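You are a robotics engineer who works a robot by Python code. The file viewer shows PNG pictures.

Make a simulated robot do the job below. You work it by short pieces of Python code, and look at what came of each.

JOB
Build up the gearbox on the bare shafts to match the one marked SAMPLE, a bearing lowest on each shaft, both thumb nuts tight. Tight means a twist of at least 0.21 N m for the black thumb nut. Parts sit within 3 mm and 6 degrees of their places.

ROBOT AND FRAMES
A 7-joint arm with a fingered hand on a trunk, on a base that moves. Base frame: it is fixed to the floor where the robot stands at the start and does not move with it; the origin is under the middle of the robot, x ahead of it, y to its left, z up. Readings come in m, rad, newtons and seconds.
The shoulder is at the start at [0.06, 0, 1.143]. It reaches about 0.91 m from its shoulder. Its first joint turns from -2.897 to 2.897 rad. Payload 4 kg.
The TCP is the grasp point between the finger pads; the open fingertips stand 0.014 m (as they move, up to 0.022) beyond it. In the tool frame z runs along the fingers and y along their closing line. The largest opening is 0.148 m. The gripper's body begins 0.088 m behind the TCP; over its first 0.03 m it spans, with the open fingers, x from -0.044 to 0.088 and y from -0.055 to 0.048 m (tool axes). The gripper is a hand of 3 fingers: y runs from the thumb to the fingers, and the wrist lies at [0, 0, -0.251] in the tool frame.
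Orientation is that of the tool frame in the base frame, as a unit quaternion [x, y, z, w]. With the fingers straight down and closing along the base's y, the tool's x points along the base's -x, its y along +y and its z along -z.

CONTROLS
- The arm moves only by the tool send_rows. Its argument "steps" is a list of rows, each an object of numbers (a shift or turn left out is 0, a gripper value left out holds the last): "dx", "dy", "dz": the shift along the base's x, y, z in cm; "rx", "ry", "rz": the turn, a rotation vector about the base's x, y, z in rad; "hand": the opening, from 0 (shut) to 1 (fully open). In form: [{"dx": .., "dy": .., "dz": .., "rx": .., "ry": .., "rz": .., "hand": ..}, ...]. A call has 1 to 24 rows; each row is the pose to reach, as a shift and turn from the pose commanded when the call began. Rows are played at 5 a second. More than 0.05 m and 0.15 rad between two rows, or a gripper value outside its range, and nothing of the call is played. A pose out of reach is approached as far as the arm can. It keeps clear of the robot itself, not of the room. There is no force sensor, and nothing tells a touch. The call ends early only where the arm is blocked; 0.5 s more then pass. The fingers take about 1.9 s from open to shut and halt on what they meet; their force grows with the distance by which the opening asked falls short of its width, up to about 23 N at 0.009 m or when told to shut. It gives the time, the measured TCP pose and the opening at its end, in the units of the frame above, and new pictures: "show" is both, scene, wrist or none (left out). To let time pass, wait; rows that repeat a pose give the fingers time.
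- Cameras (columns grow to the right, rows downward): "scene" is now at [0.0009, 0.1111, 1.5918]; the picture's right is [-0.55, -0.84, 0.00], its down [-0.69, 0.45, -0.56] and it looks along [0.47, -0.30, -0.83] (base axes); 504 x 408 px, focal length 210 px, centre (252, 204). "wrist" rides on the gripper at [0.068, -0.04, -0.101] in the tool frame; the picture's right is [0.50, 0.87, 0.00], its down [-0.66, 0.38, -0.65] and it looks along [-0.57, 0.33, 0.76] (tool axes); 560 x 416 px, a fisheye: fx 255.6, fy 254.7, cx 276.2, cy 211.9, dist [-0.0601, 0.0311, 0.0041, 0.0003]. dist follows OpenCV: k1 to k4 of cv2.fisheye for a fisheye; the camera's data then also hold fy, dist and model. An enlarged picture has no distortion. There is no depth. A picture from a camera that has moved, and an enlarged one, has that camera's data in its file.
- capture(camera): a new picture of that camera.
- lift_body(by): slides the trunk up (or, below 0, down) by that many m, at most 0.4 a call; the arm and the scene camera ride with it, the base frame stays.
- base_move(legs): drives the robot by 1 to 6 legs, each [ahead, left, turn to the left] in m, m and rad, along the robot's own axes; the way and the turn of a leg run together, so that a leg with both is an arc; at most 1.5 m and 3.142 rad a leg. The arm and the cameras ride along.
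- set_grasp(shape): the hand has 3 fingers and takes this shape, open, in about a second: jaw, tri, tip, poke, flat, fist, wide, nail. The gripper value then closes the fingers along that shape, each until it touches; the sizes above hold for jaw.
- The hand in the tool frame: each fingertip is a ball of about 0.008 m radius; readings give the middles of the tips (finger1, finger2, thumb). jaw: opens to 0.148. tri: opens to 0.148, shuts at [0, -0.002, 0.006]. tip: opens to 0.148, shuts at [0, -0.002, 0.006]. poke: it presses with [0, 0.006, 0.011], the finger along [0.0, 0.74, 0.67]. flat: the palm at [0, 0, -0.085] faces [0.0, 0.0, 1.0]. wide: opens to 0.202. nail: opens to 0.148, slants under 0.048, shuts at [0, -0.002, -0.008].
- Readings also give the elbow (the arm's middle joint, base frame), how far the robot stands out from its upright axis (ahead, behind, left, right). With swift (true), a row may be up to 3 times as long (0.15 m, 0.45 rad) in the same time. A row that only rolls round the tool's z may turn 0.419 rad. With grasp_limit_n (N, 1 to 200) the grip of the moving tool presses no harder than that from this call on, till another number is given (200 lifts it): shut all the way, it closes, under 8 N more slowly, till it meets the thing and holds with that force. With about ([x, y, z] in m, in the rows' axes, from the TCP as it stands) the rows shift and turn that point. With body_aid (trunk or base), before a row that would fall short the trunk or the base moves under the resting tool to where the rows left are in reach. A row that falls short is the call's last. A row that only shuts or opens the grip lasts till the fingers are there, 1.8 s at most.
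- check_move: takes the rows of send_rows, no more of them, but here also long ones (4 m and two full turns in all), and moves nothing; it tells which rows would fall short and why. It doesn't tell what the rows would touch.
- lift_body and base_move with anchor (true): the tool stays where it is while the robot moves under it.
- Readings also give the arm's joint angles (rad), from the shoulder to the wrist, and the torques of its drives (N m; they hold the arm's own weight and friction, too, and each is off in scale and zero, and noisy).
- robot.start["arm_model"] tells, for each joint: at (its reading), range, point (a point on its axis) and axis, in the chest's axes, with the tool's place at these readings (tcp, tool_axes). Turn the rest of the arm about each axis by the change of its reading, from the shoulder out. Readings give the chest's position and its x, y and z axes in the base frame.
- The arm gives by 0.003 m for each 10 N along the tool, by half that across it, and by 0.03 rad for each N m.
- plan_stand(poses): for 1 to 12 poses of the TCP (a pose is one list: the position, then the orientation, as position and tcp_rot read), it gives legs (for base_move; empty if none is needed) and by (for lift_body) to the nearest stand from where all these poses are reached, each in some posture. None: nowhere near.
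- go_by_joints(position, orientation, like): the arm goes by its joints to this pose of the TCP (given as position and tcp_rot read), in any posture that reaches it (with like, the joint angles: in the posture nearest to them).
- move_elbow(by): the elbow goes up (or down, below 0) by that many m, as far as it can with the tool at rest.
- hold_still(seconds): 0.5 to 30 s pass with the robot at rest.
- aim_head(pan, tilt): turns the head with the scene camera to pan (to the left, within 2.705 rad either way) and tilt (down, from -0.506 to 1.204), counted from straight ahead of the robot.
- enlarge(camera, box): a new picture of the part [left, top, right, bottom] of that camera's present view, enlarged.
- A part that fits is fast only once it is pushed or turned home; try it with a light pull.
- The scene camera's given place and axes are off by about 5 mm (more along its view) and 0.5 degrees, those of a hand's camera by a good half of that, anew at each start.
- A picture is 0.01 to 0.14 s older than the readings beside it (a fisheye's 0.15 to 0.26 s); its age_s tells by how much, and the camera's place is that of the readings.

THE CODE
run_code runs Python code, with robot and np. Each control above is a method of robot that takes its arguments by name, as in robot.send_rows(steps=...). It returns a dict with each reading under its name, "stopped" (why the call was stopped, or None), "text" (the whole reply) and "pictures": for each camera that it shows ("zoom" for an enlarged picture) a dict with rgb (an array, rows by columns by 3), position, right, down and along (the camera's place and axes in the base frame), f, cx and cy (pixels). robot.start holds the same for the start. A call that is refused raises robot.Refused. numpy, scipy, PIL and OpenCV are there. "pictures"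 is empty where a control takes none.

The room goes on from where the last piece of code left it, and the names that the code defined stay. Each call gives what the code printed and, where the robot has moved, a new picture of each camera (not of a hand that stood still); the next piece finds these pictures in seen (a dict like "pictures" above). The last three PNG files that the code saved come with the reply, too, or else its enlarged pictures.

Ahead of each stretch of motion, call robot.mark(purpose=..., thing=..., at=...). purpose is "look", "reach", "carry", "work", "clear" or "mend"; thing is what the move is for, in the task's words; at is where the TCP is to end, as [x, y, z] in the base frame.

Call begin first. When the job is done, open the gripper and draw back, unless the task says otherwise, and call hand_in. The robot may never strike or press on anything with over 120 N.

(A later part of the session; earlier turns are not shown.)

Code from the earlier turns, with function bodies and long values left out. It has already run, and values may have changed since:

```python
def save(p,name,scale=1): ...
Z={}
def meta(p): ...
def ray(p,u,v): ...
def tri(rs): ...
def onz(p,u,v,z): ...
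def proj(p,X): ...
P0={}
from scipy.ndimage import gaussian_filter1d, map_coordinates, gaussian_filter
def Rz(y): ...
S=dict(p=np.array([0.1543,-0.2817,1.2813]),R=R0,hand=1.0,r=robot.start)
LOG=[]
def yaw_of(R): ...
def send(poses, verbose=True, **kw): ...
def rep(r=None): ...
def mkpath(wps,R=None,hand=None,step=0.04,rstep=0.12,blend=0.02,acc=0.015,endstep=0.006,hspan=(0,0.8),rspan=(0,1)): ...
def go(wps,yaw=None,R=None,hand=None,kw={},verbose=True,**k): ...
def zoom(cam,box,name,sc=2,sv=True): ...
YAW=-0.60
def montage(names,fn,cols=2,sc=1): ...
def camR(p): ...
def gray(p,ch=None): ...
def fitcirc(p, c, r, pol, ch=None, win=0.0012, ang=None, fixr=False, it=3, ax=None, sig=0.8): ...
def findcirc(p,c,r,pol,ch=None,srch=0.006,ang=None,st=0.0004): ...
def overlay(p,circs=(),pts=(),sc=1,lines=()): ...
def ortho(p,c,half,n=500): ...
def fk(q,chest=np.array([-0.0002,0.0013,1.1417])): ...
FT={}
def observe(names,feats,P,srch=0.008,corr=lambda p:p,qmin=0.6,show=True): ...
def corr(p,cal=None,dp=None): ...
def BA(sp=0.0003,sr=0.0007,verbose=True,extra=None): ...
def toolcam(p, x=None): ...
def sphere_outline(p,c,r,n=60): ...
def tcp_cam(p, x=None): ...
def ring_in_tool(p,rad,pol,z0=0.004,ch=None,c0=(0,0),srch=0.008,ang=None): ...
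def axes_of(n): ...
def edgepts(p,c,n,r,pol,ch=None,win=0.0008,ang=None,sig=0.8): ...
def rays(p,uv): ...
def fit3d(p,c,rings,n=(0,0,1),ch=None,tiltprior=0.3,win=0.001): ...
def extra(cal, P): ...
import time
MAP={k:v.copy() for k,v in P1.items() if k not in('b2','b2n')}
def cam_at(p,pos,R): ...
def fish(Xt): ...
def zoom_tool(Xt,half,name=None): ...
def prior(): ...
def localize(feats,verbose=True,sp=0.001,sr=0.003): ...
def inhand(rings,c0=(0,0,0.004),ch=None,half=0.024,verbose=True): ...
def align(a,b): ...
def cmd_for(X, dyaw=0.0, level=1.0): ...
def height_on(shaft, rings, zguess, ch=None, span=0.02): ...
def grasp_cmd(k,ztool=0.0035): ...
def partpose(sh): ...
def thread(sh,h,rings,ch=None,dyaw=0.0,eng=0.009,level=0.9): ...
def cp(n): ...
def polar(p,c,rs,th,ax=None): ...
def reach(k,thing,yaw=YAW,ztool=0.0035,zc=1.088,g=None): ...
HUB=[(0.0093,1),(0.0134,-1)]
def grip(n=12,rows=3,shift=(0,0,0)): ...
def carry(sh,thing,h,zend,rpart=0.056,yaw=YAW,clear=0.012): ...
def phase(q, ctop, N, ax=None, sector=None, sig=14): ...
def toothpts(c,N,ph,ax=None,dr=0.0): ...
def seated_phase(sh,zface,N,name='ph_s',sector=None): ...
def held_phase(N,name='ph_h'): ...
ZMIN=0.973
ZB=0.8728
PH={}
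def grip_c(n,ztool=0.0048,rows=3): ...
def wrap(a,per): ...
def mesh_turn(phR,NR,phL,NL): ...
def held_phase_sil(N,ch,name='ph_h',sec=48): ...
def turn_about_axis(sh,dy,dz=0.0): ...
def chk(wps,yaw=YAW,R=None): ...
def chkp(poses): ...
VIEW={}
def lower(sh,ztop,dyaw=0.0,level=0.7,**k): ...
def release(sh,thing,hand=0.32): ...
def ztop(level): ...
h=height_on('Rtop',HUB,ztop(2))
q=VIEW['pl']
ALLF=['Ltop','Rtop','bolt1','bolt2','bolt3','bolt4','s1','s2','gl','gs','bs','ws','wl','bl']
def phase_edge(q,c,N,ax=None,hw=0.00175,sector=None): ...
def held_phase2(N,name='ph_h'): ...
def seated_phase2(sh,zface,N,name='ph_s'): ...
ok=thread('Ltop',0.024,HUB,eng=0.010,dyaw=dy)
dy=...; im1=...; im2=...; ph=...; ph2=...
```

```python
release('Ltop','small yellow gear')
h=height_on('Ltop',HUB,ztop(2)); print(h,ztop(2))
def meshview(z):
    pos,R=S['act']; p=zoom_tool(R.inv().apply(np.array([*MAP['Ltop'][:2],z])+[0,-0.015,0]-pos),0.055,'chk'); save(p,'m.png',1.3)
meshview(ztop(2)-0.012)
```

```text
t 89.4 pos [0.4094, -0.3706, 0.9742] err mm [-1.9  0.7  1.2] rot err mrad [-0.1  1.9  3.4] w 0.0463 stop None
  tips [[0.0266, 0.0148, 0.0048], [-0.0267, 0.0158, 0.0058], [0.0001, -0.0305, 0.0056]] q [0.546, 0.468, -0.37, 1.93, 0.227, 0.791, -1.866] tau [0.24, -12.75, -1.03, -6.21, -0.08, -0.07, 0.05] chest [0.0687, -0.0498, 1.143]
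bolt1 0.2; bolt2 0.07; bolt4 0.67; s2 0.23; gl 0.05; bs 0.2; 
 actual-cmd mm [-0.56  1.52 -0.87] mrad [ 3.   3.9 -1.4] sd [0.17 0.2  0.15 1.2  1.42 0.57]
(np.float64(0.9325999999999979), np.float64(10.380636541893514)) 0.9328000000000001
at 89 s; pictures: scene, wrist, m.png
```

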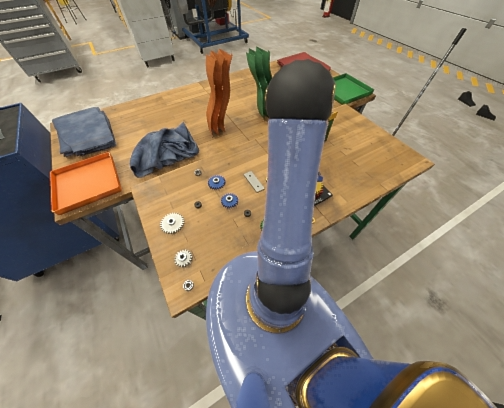

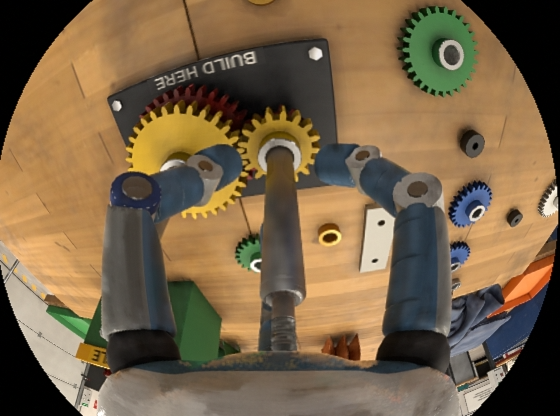

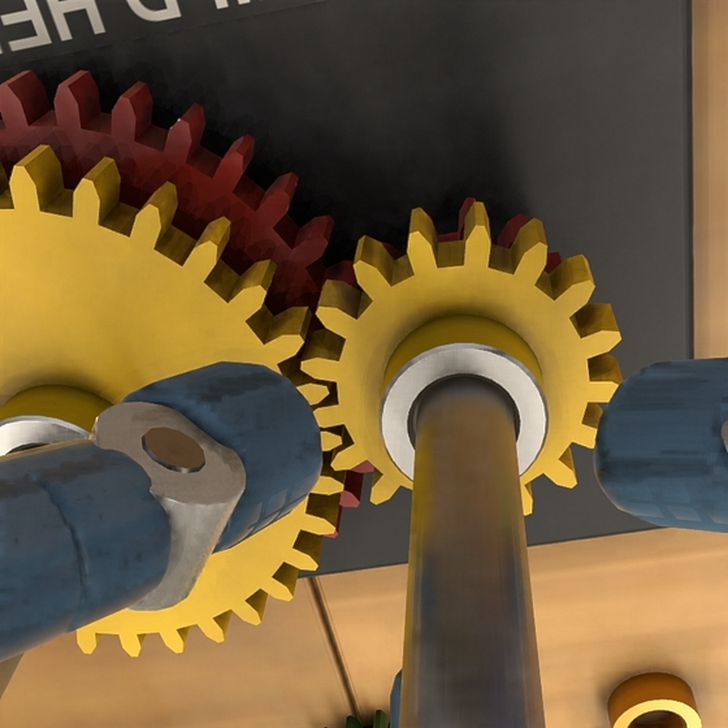

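```python
MAP.pop('bolt4',None); EOFF=np.array([-0.0003,0.0015,0.0]); ROFF=np.array([-0.002,0.003,0.001])
def grasp_cmd(k,ztool=0.005): return MAP[k]+[0,0,ztool]-np.array([-0.0005,0.001,0.0005])
g=grasp_cmd('gl'); print(chk([[0.41,-0.37,1.096],[0.38,-0.26,1.096],[g[0],g[1],0.96],g]))
def fetch(k,thing,sh,force,rings=None,h=0.024,rpart=0.05,ch=None,yaw=YAW):
    rings=rings or HUB
    reach(k,thing,ztool=0.0052,yaw=yaw); inhand(rings,ch=ch)
    assert np.linalg.norm(S['c'][:2])<0.0045 and 0.003<S['c'][2]<0.008
    grip_c(force,ztool=0.0047); MAP.pop(k,None)
    carry(sh,thing,h,max(ZMIN,0),rpart=rpart)
    localize(ALLF); inhand(rings,ch=ch); c,n=partpose(sh)
    assert np.linalg.norm((c-MAP[sh])[:2])<0.007 and S['c'][2]<0.008
fetch('gl','big green gear','Rtop',14)
ok=thread('Rtop',0.024,HUB,eng=0.010)
save(Z['inhand'],'m.png',1)
```

```text
every row is in reach | 
t 92.4 pos [0.3567, -0.209, 0.8877] err mm [-2.   1.1  0.4] rot err mrad [-5.7  1.8  5.2] w 0.0463 stop None
  tips [[0.0265, 0.0152, 0.006], [-0.0267, 0.0158, 0.0058], [0.0001, -0.0305, 0.0056]] q [0.442, 0.387, -0.175, 2.501, 0.232, 0.264, -1.803] tau [0.59, -9.84, 0.02, -3.42, 0.01, 0.0, -0.01] chest [0.0687, -0.0498, 1.143]
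in hand [-1.52 -0.69  6.08] tilt deg [-0.09  0.42] res 0.012 q 1.0
t 93.6 pos [0.3584, -0.2114, 0.8873] err mm [-1.2  0.1  1.4] rot err mrad [-6.9 -2.   5.2] w 0.024 stop None
  tips [[0.0169, 0.0103, 0.006], [-0.0183, 0.0112, 0.0054], [0.0001, -0.0197, 0.0061]] q [0.447, 0.391, -0.173, 2.494, 0.232, 0.264, -1.806] tau [0.84, -8.34, -0.16, -2.92, 0.01, -0.1, 0.03] chest [0.0686, -0.0497, 1.143]
t 96.8 pos [0.4047, -0.4407, 1.0911] err mm [-0.8 -0.   0.3] rot err mrad [-1.9  0.6  5.2] w 0.0224 stop None
  tips [[0.0177, 0.0085, 0.0055], [-0.0162, 0.0104, 0.0062], [-0.0004, -0.0174, 0.0061]] q [0.609, 0.44, -0.466, 1.576, 0.206, 1.173, -2.093] tau [0.16, -16.13, -1.49, -8.54, -0.18, -0.14, 0.09] chest [0.0691, -0.05, 1.1423]
Ltop 0.03; bolt1 0.02; bolt2 0.12; bs 0.1; 
 actual-cmd mm [-1.6   1.13  0.29] mrad [-3.4  2.   3.3] sd [0.23 0.18 0.27 0.85 1.07 0.81]
in hand [1.35 0.49 4.99] tilt deg [ 0.53 -0.2 ] res 0.009 q 0.99
part top - axis mm [-2.15  0.78] z 1.0861 tilt [0.67 0.06]
part top - axis mm [-2.15  0.78] z 1.0861 tilt [0.67 0.06]
t 98.6 pos [0.4067, -0.442, 1.047] err mm [-0.9 -0.5 -0.5] rot err mrad [-3.9  0.9  5.2] w 0.0224 stop None
  tips [[0.0177, 0.0085, 0.0055], [-0.0162, 0.0104, 0.0062], [-0.0004, -0.0174, 0.0061]] q [0.628, 0.485, -0.442, 1.648, 0.239, 1.054, -2.119] tau [0.43, -15.91, -1.56, -8.23, -0.02, -0.12, 0.03] chest [0.069, -0.0501, 1.1423]
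Rtop 0.04; bolt1 0.07; bolt2 0.15; bs 0.11; bl 0.07; 
 actual-cmd mm [-1.34  1.45  0.13] mrad [-4.5  0.   3.2] sd [0.2  0.11 0.25 0.87 0.99 0.59]
in hand [1.41 0.49 5.02] tilt deg [ 0.39 -0.64] res 0.011 q 0.99
part top - axis mm [0.22 0.36] z 1.0426 tilt [0.08 0.52]
threaded True
at 99 s; pictures: scene, wrist, m.png
```

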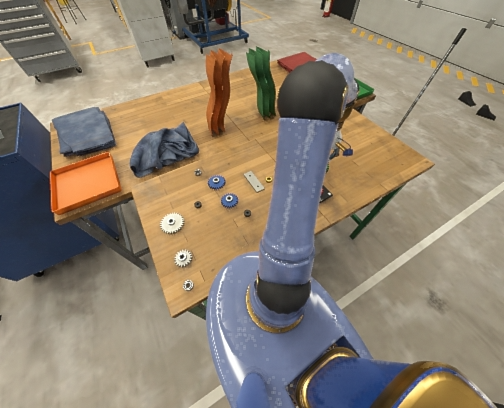

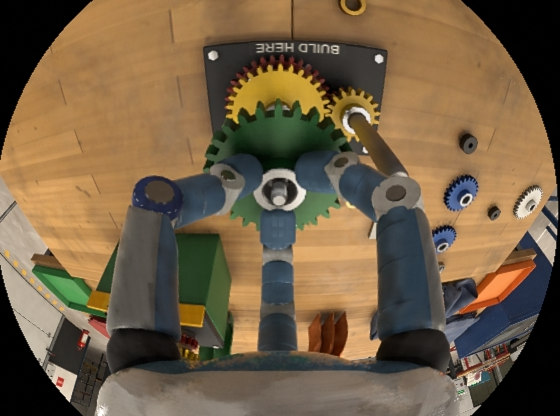

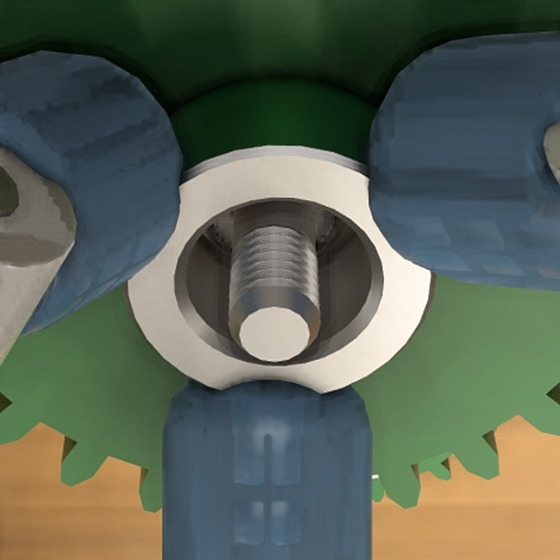

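```python
lower('Rtop',ztop(3)+0.001)
release('Rtop','big green gear')
h=height_on('Rtop',HUB,ztop(3)); print(h,ztop(3))
PH['gl'],im2=seated_phase2('Rtop',ztop(3)-0.012,27)
print('box corner',onz(cp('sample0'),190,398,0.8584).round(3),onz(cp('sample0'),124,340,0.8584).round(3),'label',onz(cp('sample0'),210,275,1.02).round(3),'vase',onz(cp('sample0'),60,265,0.8584).round(3))
im2.save('m.png')
```

```text
t 100.5 pos [0.4045, -0.4409, 0.9726] err mm [-2.8  0.9 -0.4] rot err mrad [-10.2   1.9   5.2] w 0.0217 stop None
  tips [[0.0177, 0.0085, 0.0055], [-0.0166, 0.0083, 0.0062], [0.0005, -0.0171, 0.0055]] q [0.665, 0.59, -0.391, 1.728, 0.29, 0.871, -2.159] tau [-0.32, -17.34, -1.29, -7.19, 0.12, 0.11, 0.08] chest [0.0689, -0.0501, 1.1423]
t 101.6 pos [0.4047, -0.441, 0.973] err mm [-2.6  0.8  0. ] rot err mrad [-10.2   1.9   5.2] w 0.0473 stop None
  tips [[0.027, 0.0157, 0.0059], [-0.0275, 0.0154, 0.0061], [0.0003, -0.031, 0.0057]] q [0.667, 0.592, -0.391, 1.726, 0.29, 0.873, -2.161] tau [0.25, -14.63, -1.35, -6.63, -0.07, -0.11, 0.04] chest [0.0688, -0.0498, 1.1424]
bolt1 0.03; bolt2 0.05; s2 0.14; bs 0.17; 
 actual-cmd mm [-0.66  0.99 -0.84] mrad [-8.1  1.9  3.3] sd [0.21 0.24 0.27 1.73 1.68 0.64]
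(np.float64(0.9549999999999981), np.float64(9.255135537293645)) 0.9568000000000001
Rtop 27 edge phase deg -4.89 (-6.5, -62.7) fourier -5.51 (18, 0.6817538524841295)
box corner [ 0.621 -0.558  0.858] [ 0.756 -0.559  0.858] label [ 0.627 -0.556  1.02 ] vase [ 0.938 -0.586  0.858]
at 102 s; pictures: scene, wrist, m.png
```

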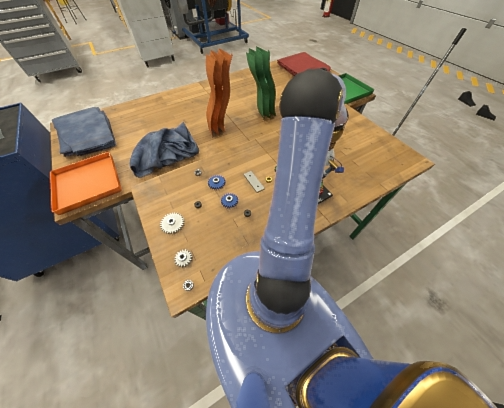

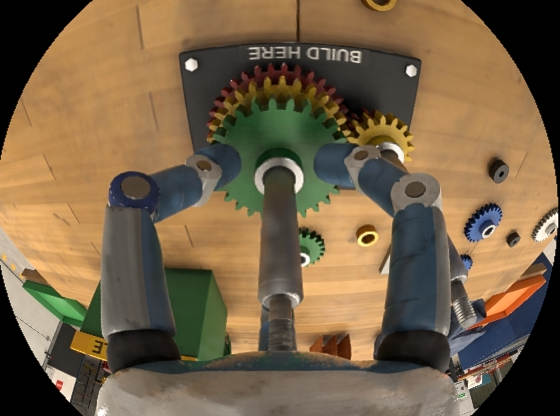

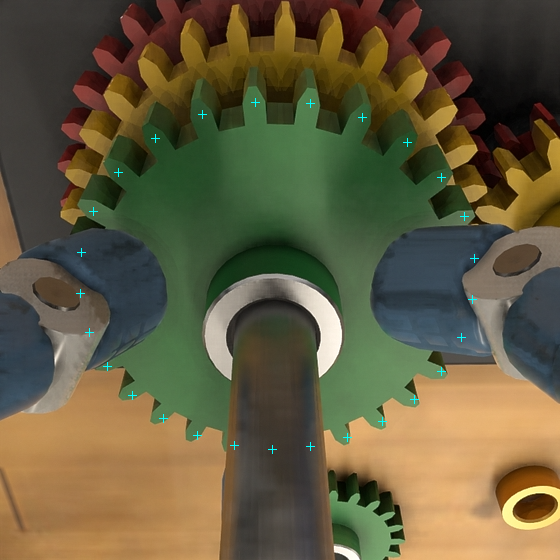

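```python
def seated_phase2(sh,zface,N,name='ph_s'):
    pos,R=S['act']; c=np.array([*MAP[sh][:2],zface]); p=zoom_tool(R.inv().apply(c-pos),0.0015*N+0.010,name); q=cam_at(p,pos,R)
    best=None
    for it,st in enumerate([0.0006,0.0003]):
        c0=c if best is None else best[1]
        for dx in(-1,0,1):
            for dy in(-1,0,1):
                cc=c0+np.array([dx,dy,0])*st; o=phase_edge(q,cc,N)
                if best is None or o[1]>best[0][1]: best=(o,cc)
    out,cc=best; print(sh,N,'edge phase deg',round(np.degrees(out[0]),2),out[1:],'centre shift',((cc-c)*1e3).round(1))
    return out[0],overlay(q,pts=toothpts(cc,N,out[0]))
def mesh_turn2(phR,NR,phL,NL):
    d=mesh_turn(phR,NR,phL,NL)
    return d-2*np.pi/NL if d>np.radians(5) else d
fetch('gs','small green gear','Ltop',11,rpart=0.036)
ph,im1=held_phase2(21); ph2,im2=seated_phase2('Rtop',ztop(3)-0.012,27); PH['gl']=ph2
print(height_on('Rtop',HUB,ztop(3)),ztop(3))
dy=mesh_turn2(ph2,27,ph,21); print('turn',np.degrees(dy))
montage([im1,im2],'m.png',sc=1.2)
```

```text
t 104.6 pos [0.5717, -0.4264, 0.8867] err mm [-2.3  0.3 -0.6] rot err mrad [1.2 3.8 1.4] w 0.0477 stop None
  tips [[0.027, 0.0157, 0.0059], [-0.0275, 0.0154, 0.0061], [-0.0003, -0.0321, 0.0056]] q [0.517, 1.005, -0.337, 1.223, 0.346, 0.969, -1.878] tau [0.68, -19.51, -1.62, -6.15, -0.1, -0.15, 0.03] chest [0.0688, -0.0498, 1.1426]
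in hand [-0.94 -0.29  6.72] tilt deg [-0.3   0.04] res 0.014 q 0.93
t 105.8 pos [0.5726, -0.4281, 0.888] err mm [-2.  -0.6  2.8] rot err mrad [-5.1  3.7 -1.1] w 0.0275 stop None
  tips [[0.0211, 0.013, 0.0055], [-0.0219, 0.0131, 0.0062], [-0.0001, -0.0181, 0.0063]] q [0.513, 1.009, -0.34, 1.222, 0.34, 0.967, -1.873] tau [-0.86, -17.58, -0.6, -6.19, 0.39, -0.13, 0.06] chest [0.0683, -0.0498, 1.1426]
t 108.7 pos [0.4079, -0.3685, 1.0918] err mm [-1.5  0.3  1. ] rot err mrad [-5.1  3.7  1.4] w 0.0252 stop None
  tips [[0.0156, 0.0088, 0.0041], [-0.0189, 0.0113, 0.005], [0.0004, -0.0147, 0.0046]] q [0.452, 0.278, -0.471, 1.798, 0.133, 1.096, -1.943] tau [0.31, -11.61, -0.88, -8.39, -0.05, -0.06, 0.04] chest [0.0688, -0.0499, 1.1424]
Rtop 0.05; bolt1 0.12; bolt2 0.1; bs 0.08; 
 actual-cmd mm [-0.68  1.17 -0.06] mrad [-5.6  3.3  1.5] sd [0.27 0.31 0.31 1.43 1.33 0.81]
in hand [-0.89  2.69  3.18] tilt deg [ 0.64 -0.27] res 0.01 q 0.98
part top - axis mm [1.86 1.37] z 1.0876 tilt [0.87 0.19]
held 21 edge phase deg 1.86 (76.7, -69.7)
Rtop 27 edge phase deg -5.67 (254.6, -127.2) centre shift [ 0.  -0.3  0. ]
(np.float64(0.9577999999999978), np.float64(16.555149980160675)) 0.9568000000000001
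turn -1.7365351342993185
at 109 s; pictures: scene, wrist, m.png
```

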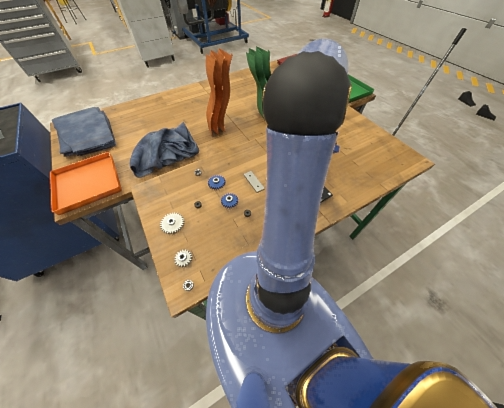

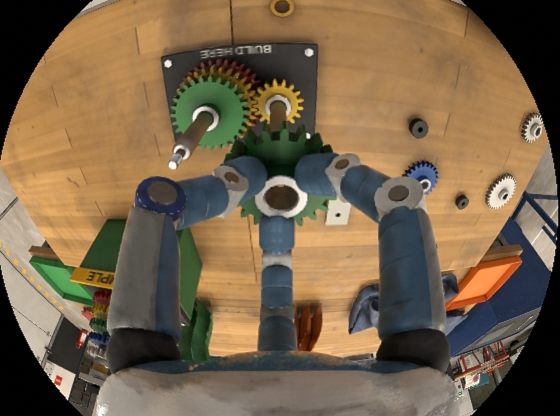

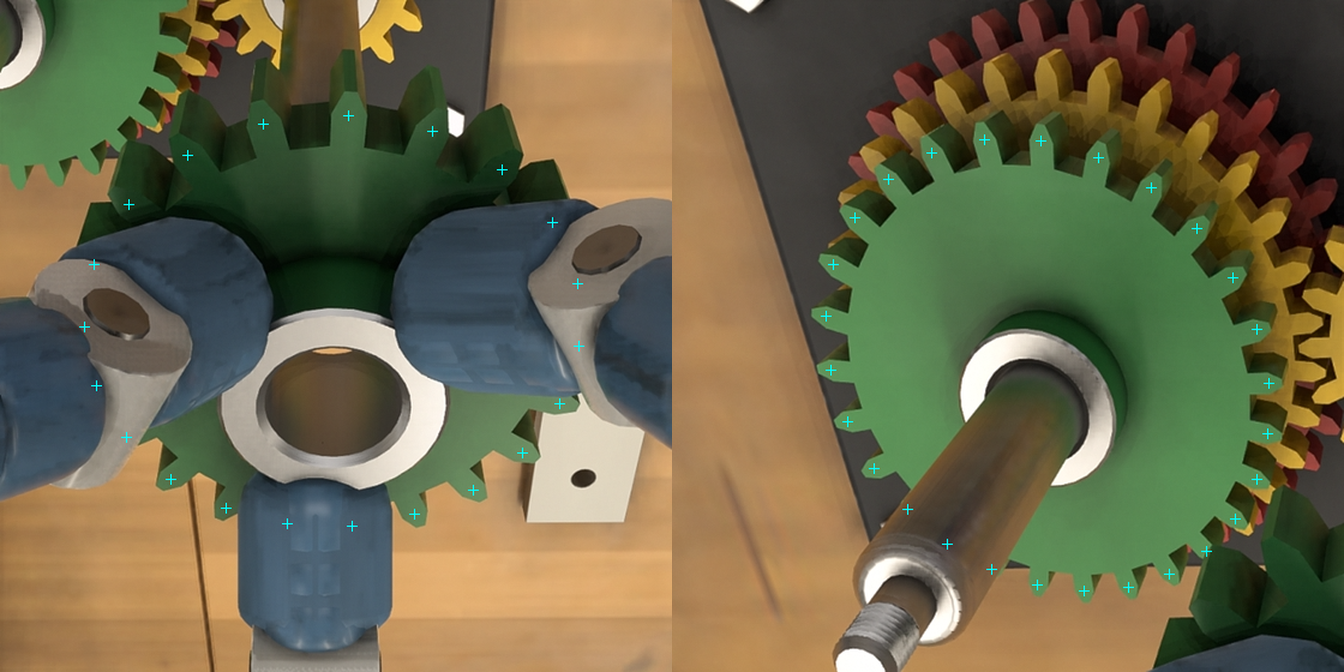

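```python
def mesh_down(level,NR,NL,key,dy):
    ok=thread('Ltop',0.024,HUB,eng=0.010,dyaw=dy); assert ok
    ph,_=held_phase2(NL); dy=mesh_turn(PH[key],NR,ph,NL); print('turn',np.degrees(dy))
    lower('Ltop',ztop(level)+0.012+0.004,dyaw=dy)
    time.sleep(0.3); localize(ALLF); inhand(HUB,c0=S['c']); partpose('Ltop')
    ph,im1=held_phase2(NL); ph2,im2=seated_phase2('Rtop',ztop(level)-0.012,NR); dy=mesh_turn(ph2,NR,ph,NL); print('turn',np.degrees(dy),np.degrees(mesh_turn(PH[key],NR,ph,NL)))
    montage([im1,im2],'m.png',sc=1.2); return dy
dy=mesh_down(3,27,21,'gl',dy)
```

```text
part top - axis mm [1.86 1.37] z 1.0876 tilt [0.87 0.19]
t 110.6 pos [0.4065, -0.3697, 1.0461] err mm [-1.   0.4  0.1] rot err mrad [-7.1  6.6  6.4] w 0.0252 stop None
  tips [[0.0157, 0.01, 0.0038], [-0.0189, 0.0113, 0.005], [0.0004, -0.0147, 0.0046]] q [0.478, 0.332, -0.457, 1.876, 0.182, 0.965, -1.962] tau [0.15, -12.88, -1.02, -7.57, -0.05, -0.07, 0.07] chest [0.0688, -0.0499, 1.1424]
Ltop 0.03; bolt1 0.04; bolt2 0.1; bs 0.05; 
 actual-cmd mm [-0.5   1.27  0.17] mrad [-5.9  5.8  3.1] sd [0.21 0.11 0.23 0.79 1.16 0.75]
in hand [-1.01  2.7   3.21] tilt deg [ 0.75 -0.3 ] res 0.011 q 0.98
part top - axis mm [0.27 0.04] z 1.043 tilt [ 0.33 -0.01]
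threaded True
held 21 edge phase deg -0.43 (84.2, -72.9)
turn 0.5491791514150067
t 112.3 pos [0.4051, -0.3697, 0.9757] err mm [-2.1  0.4 -0.1] rot err mrad [-9.4  3.1  0.6] w 0.0248 stop None
  tips [[0.0158, 0.0091, 0.0039], [-0.0202, 0.0098, 0.0047], [0.0004, -0.0147, 0.0046]] q [0.529, 0.445, -0.403, 1.963, 0.257, 0.766, -2.035] tau [0.62, -13.26, -1.58, -5.27, -0.31, 0.4, 0.07] chest [0.0691, -0.05, 1.1425]
bolt1 0.15; bolt2 0.12; bolt3 2.83; s2 0.34; bs 0.14; 
 actual-cmd mm [-0.68  1.66 -0.91] mrad [-7.2  3.8  2.1] sd [0.22 0.23 0.21 1.58 1.93 0.67]
in hand [-1.36  2.39  3.25] tilt deg [0.3  0.22] res 0.006 q 0.97
part top - axis mm [-0.06 -0.07] z 0.9717 tilt [-0.68 -0.09]
held 21 edge phase deg -1.0 (65.3, -71.2)
Rtop 27 edge phase deg -5.56 (145.5, -96.1) centre shift [-0.3  0.   0. ]
turn 0.9777505799864014 1.1206077228435498
at 112 s; pictures: scene, wrist, m.png
```

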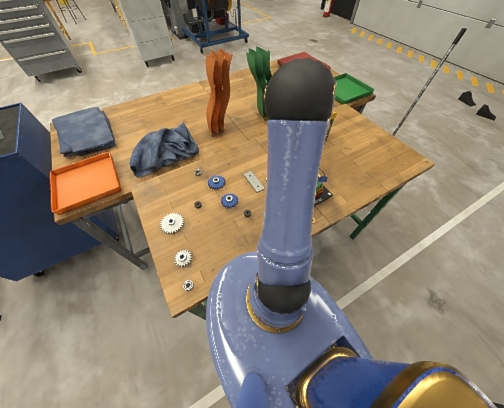

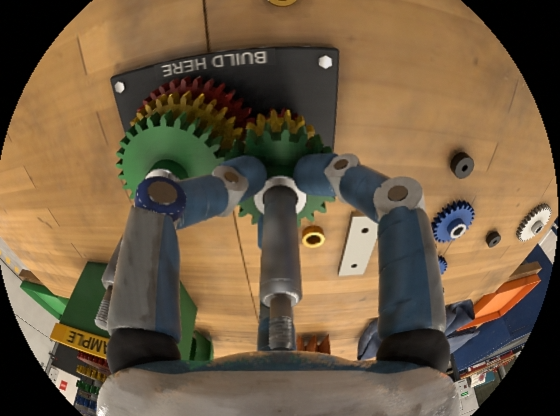

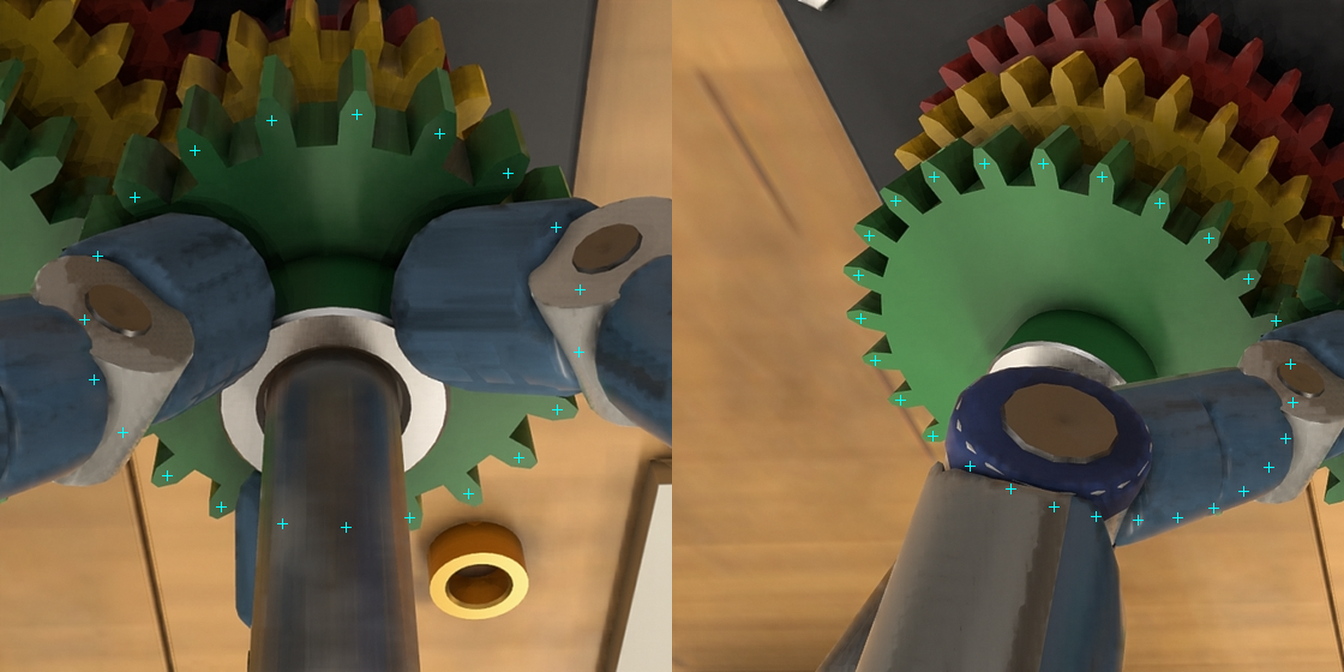

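```python
pc,Rc=turn_about_axis('Ltop',dy,-0.001); pc2,_=turn_about_axis('Ltop',dy,-0.004)
send([(pc,Rc,None),(pc2,Rc,None)])
release('Ltop','small green gear')
h=height_on('Ltop',HUB,ztop(3)); print(h,ztop(3))
meshview(ztop(3)-0.012)
```

```text
t 113.2 pos [0.4058, -0.3699, 0.971] err mm [-1.4  0.3 -0.8] rot err mrad [-2.6 -1.3  2.6] w 0.0245 stop None
  tips [[0.0157, 0.0093, 0.0039], [-0.0183, 0.0097, 0.0046], [0.0004, -0.0147, 0.0046]] q [0.545, 0.454, -0.391, 1.963, 0.269, 0.761, -2.065] tau [0.48, -13.33, -1.23, -5.38, -0.25, 0.46, 0.03] chest [0.069, -0.0501, 1.1424]
t 114.5 pos [0.4056, -0.3682, 0.9728] err mm [-1.6  2.   1. ] rot err mrad [-2.6 -1.3  2.6] w 0.048 stop None
  tips [[0.0275, 0.0158, 0.0058], [-0.0278, 0.0161, 0.0052], [-0.0001, -0.0301, 0.0062]] q [0.545, 0.452, -0.391, 1.963, 0.267, 0.763, -2.063] tau [0.65, -12.28, -0.86, -6.17, 0.03, -0.15, 0.02] chest [0.0687, -0.0498, 1.1424]
bolt1 0.09; bolt2 0.07; s2 0.16; bs 0.07; 
 actual-cmd mm [-1.13  1.81 -0.35] mrad [-0.2 -0.8  1.8] sd [0.22 0.21 0.21 1.5  1.94 0.64]
(np.float64(0.9571999999999978), np.float64(16.955449302793227)) 0.9568000000000001
at 115 s; pictures: scene, wrist, m.png
```

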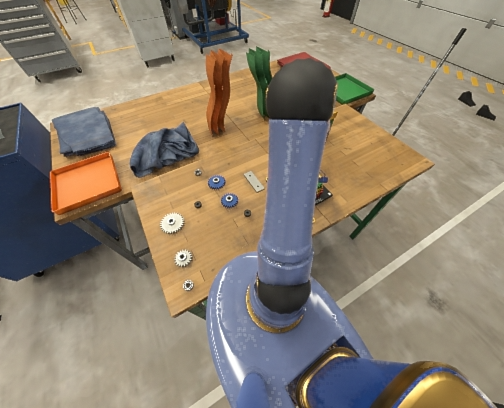

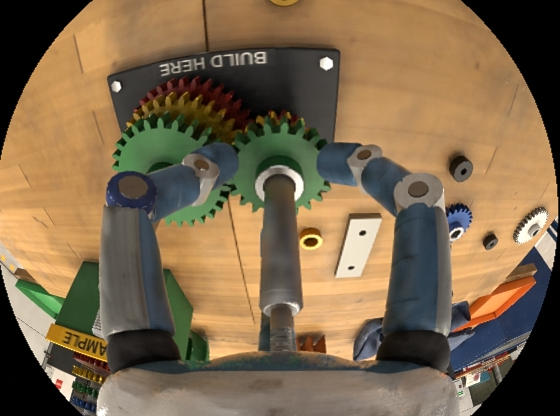

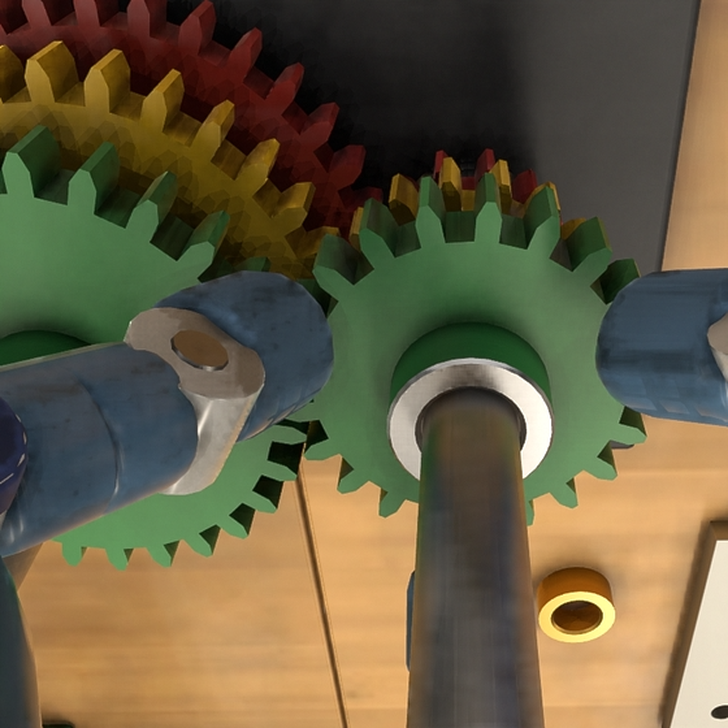

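```python
q=VIEW['pl']
for k,uv in [('ph1',(281,166)),('ph2',(296,416))]:
    MAP[k]=fitcirc(q,onz(q,*uv,0.8686),0.0048,1,win=0.001)[0]; FT[k]=dict(r=0.0048,pol=1,ch=None)
ALLF=['Ltop','Rtop','bolt1','bolt2','bolt3','s1','s2','bs','ws','wl','bl','ph1','ph2','b3']
EOFF=np.array([-0.0008,0.0014,0.0]); ROFF=np.array([-0.003,0.002,0.002])
def grasp_cmd(k,ztool=0.005): return MAP[k]+[0,0,ztool]-np.array([-0.001,0.001,0.001])
fetch('bs','small blue gear','Rtop',12,rpart=0.04)
ph,im1=held_phase2(23)
ok=thread('Rtop',0.024,HUB,eng=0.010)
montage([im1,'inhand'],'m.png')
```

```text
t 117.9 pos [0.5524, -0.1332, 0.8869] err mm [-2.1  0.7  0.1] rot err mrad [-4.6  5.6  5.2] w 0.0481 stop None
  tips [[0.0275, 0.0158, 0.0058], [-0.0263, 0.0162, 0.0062], [0.0007, -0.0321, 0.0058]] q [0.031, 0.644, -0.197, 1.943, 0.208, 0.579, -1.34] tau [0.71, -15.04, -0.54, -5.08, 0.01, -0.14, 0.04] chest [0.0688, -0.0498, 1.1427]
in hand [-1.   -1.44  6.7 ] tilt deg [-0.24  0.44] res 0.011 q 1.0
t 119.1 pos [0.5527, -0.1344, 0.8872] err mm [-1.8  1.2  2.5] rot err mrad [-3.8  1.2  5.2] w 0.0259 stop None
  tips [[0.0179, 0.0101, 0.0065], [-0.0182, 0.0111, 0.007], [-0.0003, -0.0196, 0.0065]] q [0.038, 0.646, -0.194, 1.943, 0.209, 0.574, -1.347] tau [-0.17, -12.81, -0.56, -3.75, -0.14, 0.0, 0.07] chest [0.0686, -0.0497, 1.1427]
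t 122.6 pos [0.4024, -0.4389, 1.0908] err mm [-3.6  1.7 -0. ] rot err mrad [-2.6  5.   5.2] w 0.0001 stop None
  tips [[0.0068, 0.0034, 0.0056], [-0.0053, 0.0033, 0.0066], [0.0006, -0.0064, 0.0066]] q [0.618, 0.433, -0.45, 1.581, 0.194, 1.171, -2.084] tau [0.18, -13.84, -1.35, -7.23, -0.19, -0.17, 0.05] chest [0.0687, -0.0498, 1.1425]
Ltop 0.01; Rtop 0.02; bolt1 0.03; bolt2 0.16; bl 0.04; ph1 0.15; b3 0.07; 
 actual-cmd mm [-1.9   2.72  0.39] mrad [-3.   4.2  4.5] sd [0.15 0.12 0.22 0.74 0.7  0.54]
in hand [-13.75  10.8   11.27] tilt deg [-0.06  2.45] res 0.05 q 0.62
part top - axis mm [16.29  2.52] z 1.0799 tilt [-1.18 -1.82]
Traceback (most recent call last):
  File "code62", line 7, in <module>
    fetch('bs','small blue gear','Rtop',12,rpart=0.04)
    ~~~~~^^^^^^^^^^^^^^^^^^^^^^^^^^^^^^^^^^^^^^^^^^^^^
  File "code57", line 11, in fetch
    assert np.linalg.norm((c-MAP[sh])[:2])<0.007 and S['c'][2]<0.008
           ^^^^^^^^^^^^^^^^^^^^^^^^^^^^^^^^^^^^^^^^^^^^^^^^^^^^^^^^^
AssertionError
at 123 s; pictures: scene, wrist, 535_zoom.png, 536_zoom.png, 537_zoom.png
```

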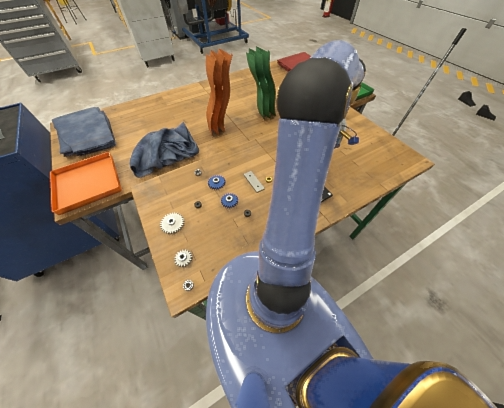

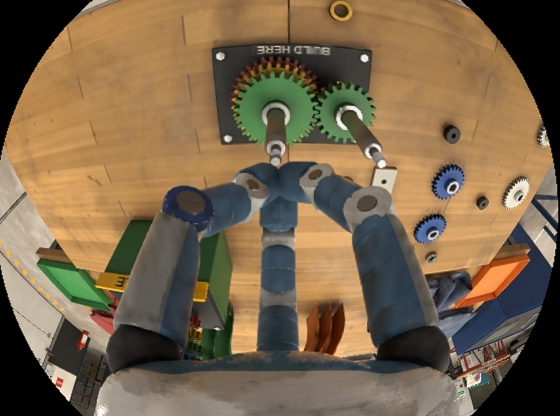

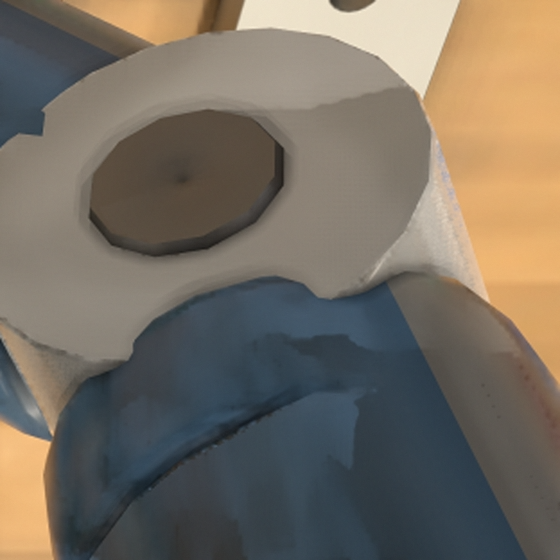

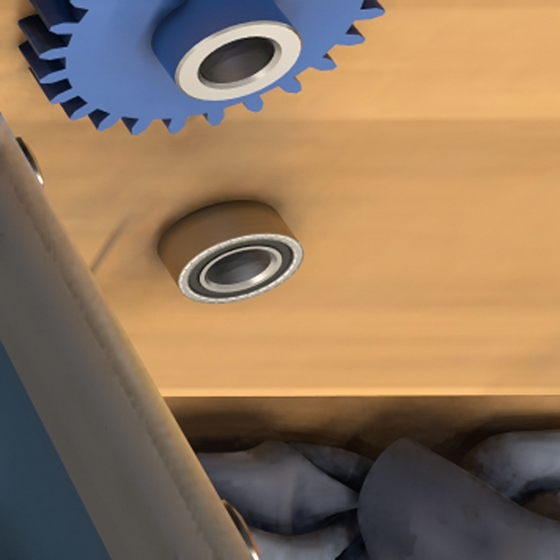

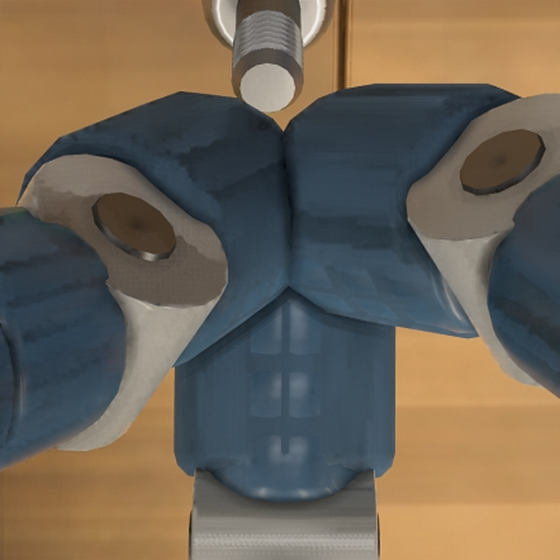

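```python
pos,R=S['act']; X=P0['bs']
p=zoom_tool(R.inv().apply(X-pos),0.06,'bs2'); q=cam_at(p,pos,R)
c=findcirc(q,X,0.0093,1,srch=0.02,st=0.0006); c,r_,res,qq=fitcirc(q,c,0.0093,1); print(c,X,r_,res,qq)
MAP['bs']=c
overlay(q,[(c,0.014),(c-[0,0,0.012],0.0375)],sc=1.5).save('m.png')
for l in LOG[-4:]: print(l['t'],l['position'],l['gripper_width'])
```

```text
[ 0.5536788  -0.13297283  0.882553  ] [ 0.55352003 -0.13289524  0.882553  ] 0.009252568395497932 0.0497897896822332 0.85
114.5 [0.4056, -0.3682, 0.9728] 0.048
117.9 [0.5524, -0.1332, 0.8869] 0.0481
119.1 [0.5527, -0.1344, 0.8872] 0.0259
122.6 [0.4024, -0.4389, 1.0908] 0.0001
at 123 s; pictures: m.png
```

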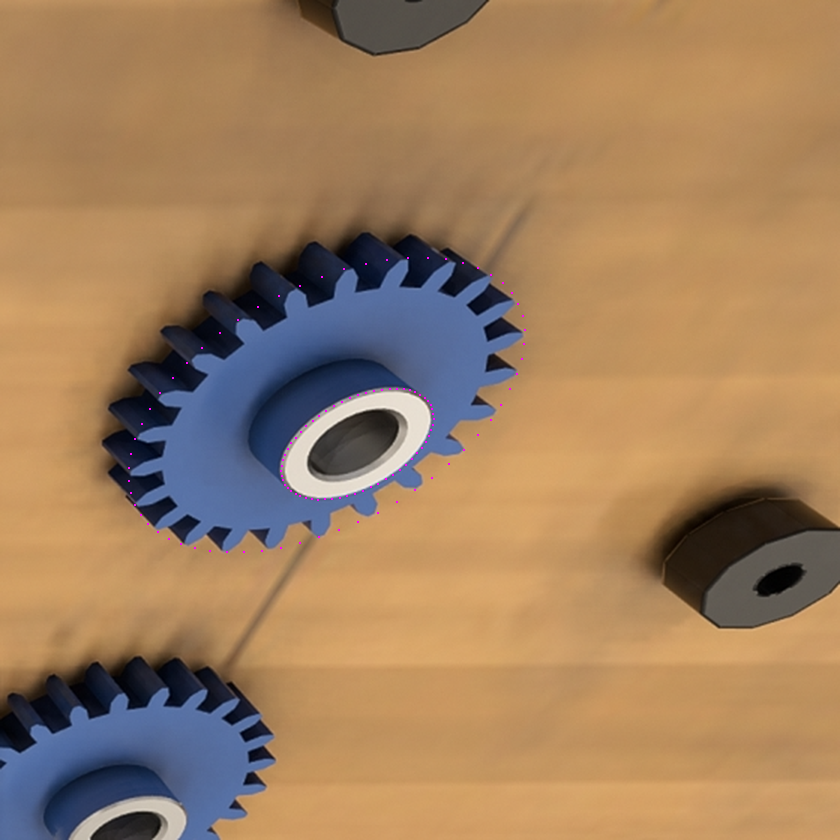

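```python
def grasp_cmd(k,ztool=0.005): return MAP[k]+[0,0,ztool]-np.array([-0.0012,0.0014,0.002])
g=grasp_cmd('bs',0.0036); p=S['p'].copy()
robot.mark(purpose='mend',thing='small blue gear',at=g.tolist())
go([[0.465,-0.29,1.096],[g[0],g[1],0.96],g],hand=0.32,hspan=(0,0.001),blend=0.012,endstep=0.003,acc=0.012,step=0.045)
time.sleep(0.4); inhand(HUB)
def grip_safe(force,rings,ch=None,zmax=0.0052):
    dz=S['c'][2]-0.0042
    sh=S['R'].apply([S['c'][0],S['c'][1],0])*(np.linalg.norm(S['c'][:2])>0.0015)
    if dz>0.0006:   # too high: sink first, fingers still open
        send([(S['p']+sh-[0,0,dz+0.0005],S['R'],None)]); time.sleep(0.3); inhand(rings,ch=ch); sh=np.zeros(3)
    grip(force,shift=sh); time.sleep(0.2); inhand(rings,ch=ch)
    assert S['c'][2]<zmax,'grip too high'
assert np.linalg.norm(S['c'][:2])<0.0045
grip_safe(16,HUB)
```

```text
t 125.9 pos [0.5532, -0.1335, 0.8879] err mm [-1.7  0.9  3.7] rot err mrad [-4.4 -0.7  5.2] w 0.0473 stop None
  tips [[0.0266, 0.016, 0.0065], [-0.0264, 0.0155, 0.0055], [0.0002, -0.0307, 0.0059]] q [0.035, 0.646, -0.194, 1.941, 0.209, 0.572, -1.344] tau [0.95, -12.36, -0.57, -3.56, -0.15, 0.01, 0.02] chest [0.0685, -0.0496, 1.143]
in hand [ 0.02 -2.01  3.87] tilt deg [-0.06  0.32] res 0.011 q 1.0
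t 127.2 pos [0.5533, -0.1342, 0.8854] err mm [-0.4  1.8  1.2] rot err mrad [-4.4 -0.7  5.2] w 0.0393 stop None
  tips [[0.0271, 0.0158, 0.0052], [-0.0191, 0.0106, 0.0061], [0.0001, -0.027, 0.0057]] q [0.038, 0.644, -0.194, 1.944, 0.209, 0.569, -1.346] tau [0.83, -10.98, -0.22, -3.39, -0.05, 0.32, 0.02] chest [0.0686, -0.0497, 1.1429]
in hand [ 0.54 -0.42  3.7 ] tilt deg [0.26 0.09] res 0.01 q 0.99
at 127 s; pictures: scene, wrist, 541_zoom.png, 543_zoom.png
```

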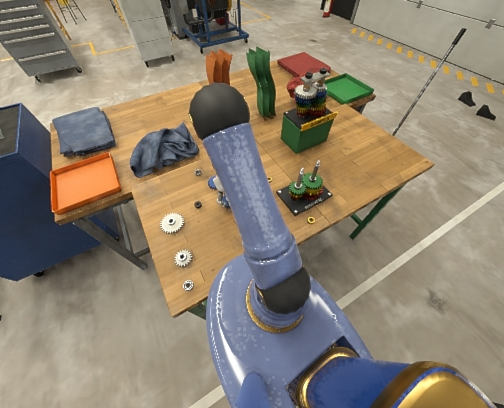

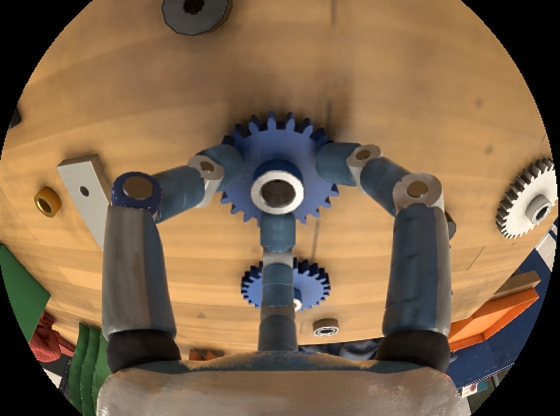

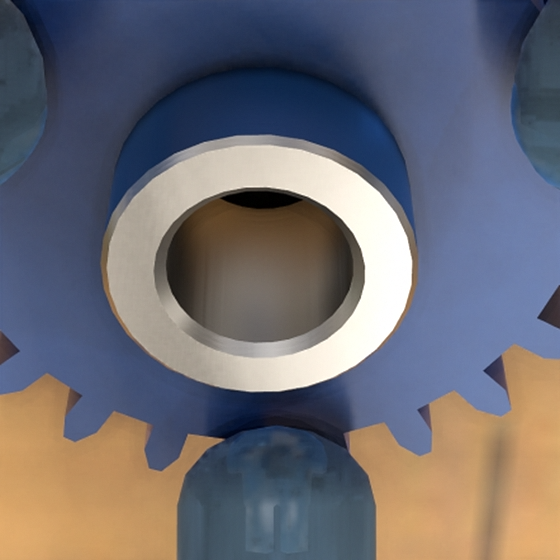

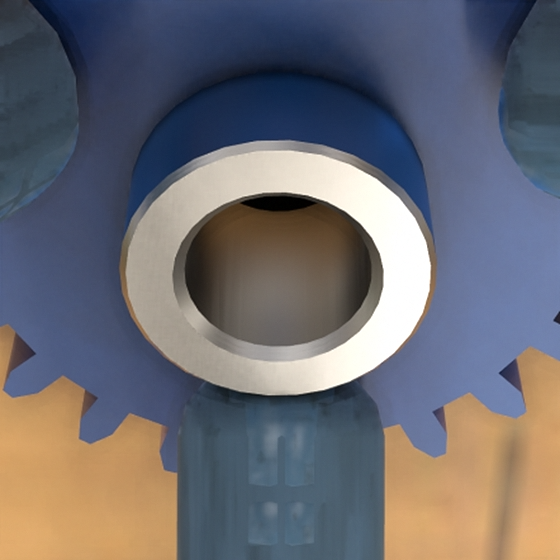

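```python
send([(S['p']+[0,0,0.0014],S['R'],0.0)]*3); time.sleep(0.2); inhand(HUB); save(Z['inhand'],'m.png',1)
```

```text
t 128.8 pos [0.5526, -0.1348, 0.8854] err mm [-1.1  1.2 -0.2] rot err mrad [-4.6  5.6  5.2] w 0.0327 stop None
  tips [[0.0191, 0.011, 0.0035], [-0.0107, 0.0061, 0.0027], [-0.0004, -0.0209, 0.0038]] q [0.037, 0.649, -0.195, 1.943, 0.208, 0.572, -1.346] tau [0.03, -15.99, -0.84, -6.13, -0.04, -0.02, 0.06] chest [0.0689, -0.0498, 1.1428]
in hand [ 5.69 -3.41  1.84] tilt deg [-0.45  0.59] res 0.01 q 0.97
at 129 s; pictures: scene, wrist, m.png
```

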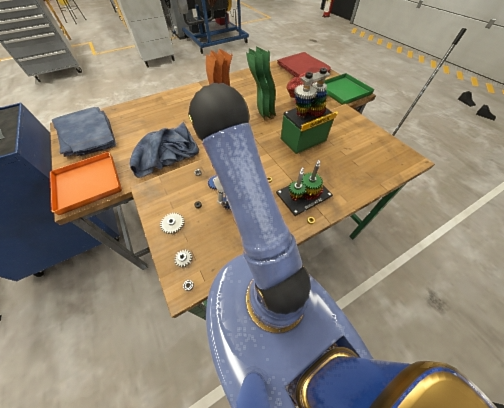

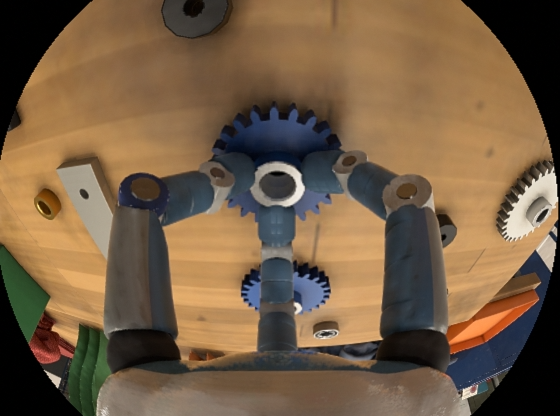

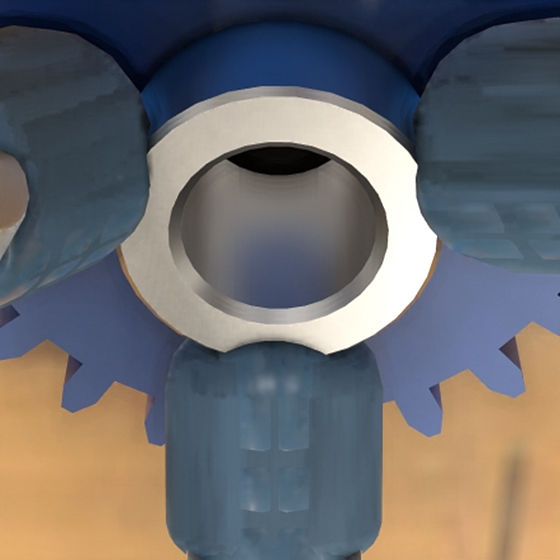

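```python
sh=S['R'].apply([S['c'][0],S['c'][1],0])
send([(S['p'],S['R'],0.32)])
send([(S['p']+sh*0.5,S['R'],None),(S['p']+sh,S['R'],None)]); time.sleep(0.3); inhand(HUB)
```

```text
t 130.3 pos [0.5521, -0.1348, 0.8863] err mm [-1.6  1.2  0.7] rot err mrad [-5.1  3.7  3.3] w 0.0469 stop None
  tips [[0.0268, 0.0153, 0.0053], [-0.0265, 0.0154, 0.0061], [-0.0003, -0.0319, 0.0066]] q [0.037, 0.646, -0.195, 1.944, 0.208, 0.574, -1.346] tau [0.39, -14.04, -0.41, -4.73, -0.02, -0.07, 0.01] chest [0.0686, -0.0497, 1.1429]
t 131.2 pos [0.5465, -0.1337, 0.8872] err mm [-0.6  1.9  1.6] rot err mrad [-3.1 -3.2  5.2] w 0.0485 stop None
  tips [[0.0272, 0.015, 0.0056], [-0.0302, 0.018, 0.0058], [-0.0003, -0.0319, 0.0066]] q [0.04, 0.63, -0.192, 1.97, 0.208, 0.555, -1.351] tau [1.01, -11.58, -0.53, -2.71, -0.21, 0.48, -0.01] chest [0.0686, -0.0497, 1.1429]
in hand [ 1.4  -0.41  4.37] tilt deg [0.28 0.15] res 0.01 q 1.0
at 131 s; pictures: scene, wrist, 550_zoom.png
```

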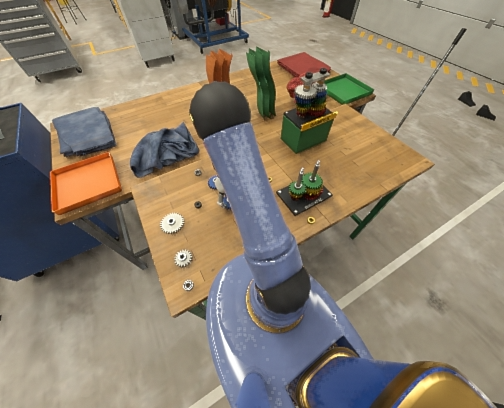

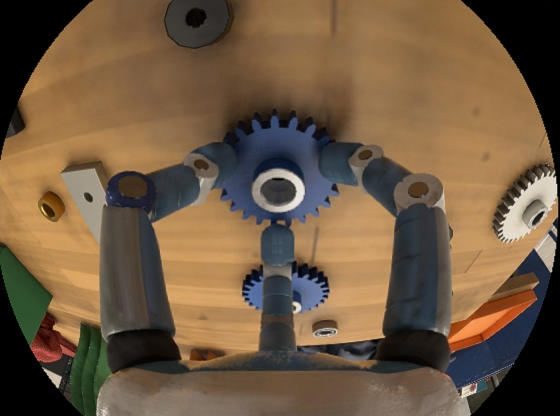

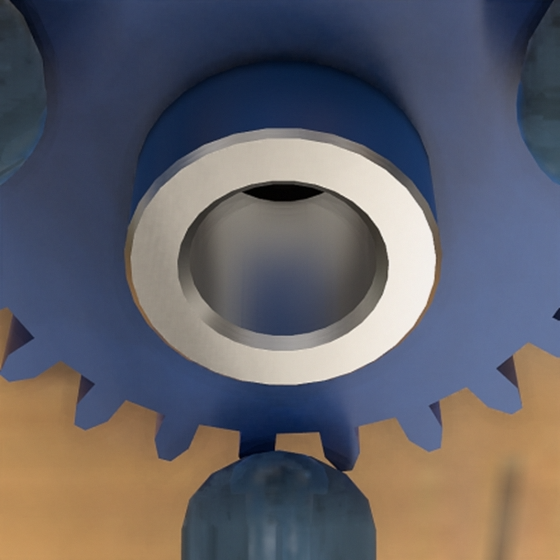

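```python
grip(16,shift=(0,0,0.0012)); time.sleep(0.3); inhand(HUB); save(Z['inhand'],'m.png',1)
```

```text
t 132.5 pos [0.5448, -0.1353, 0.8875] err mm [-2.3  0.3  0.7] rot err mrad [-2.6  5.   3.3] w 0.0274 stop None
  tips [[0.0167, 0.0098, 0.0064], [-0.0273, 0.0159, 0.0061], [-0.0005, -0.0188, 0.0059]] q [0.042, 0.632, -0.194, 1.969, 0.206, 0.564, -1.349] tau [0.53, -13.59, -0.64, -5.93, -0.06, -0.43, 0.06] chest [0.0685, -0.0497, 1.1429]
in hand [0.1  1.3  4.42] tilt deg [-0.13  0.38] res 0.012 q 0.97
at 132 s; pictures: scene, wrist, m.png
```

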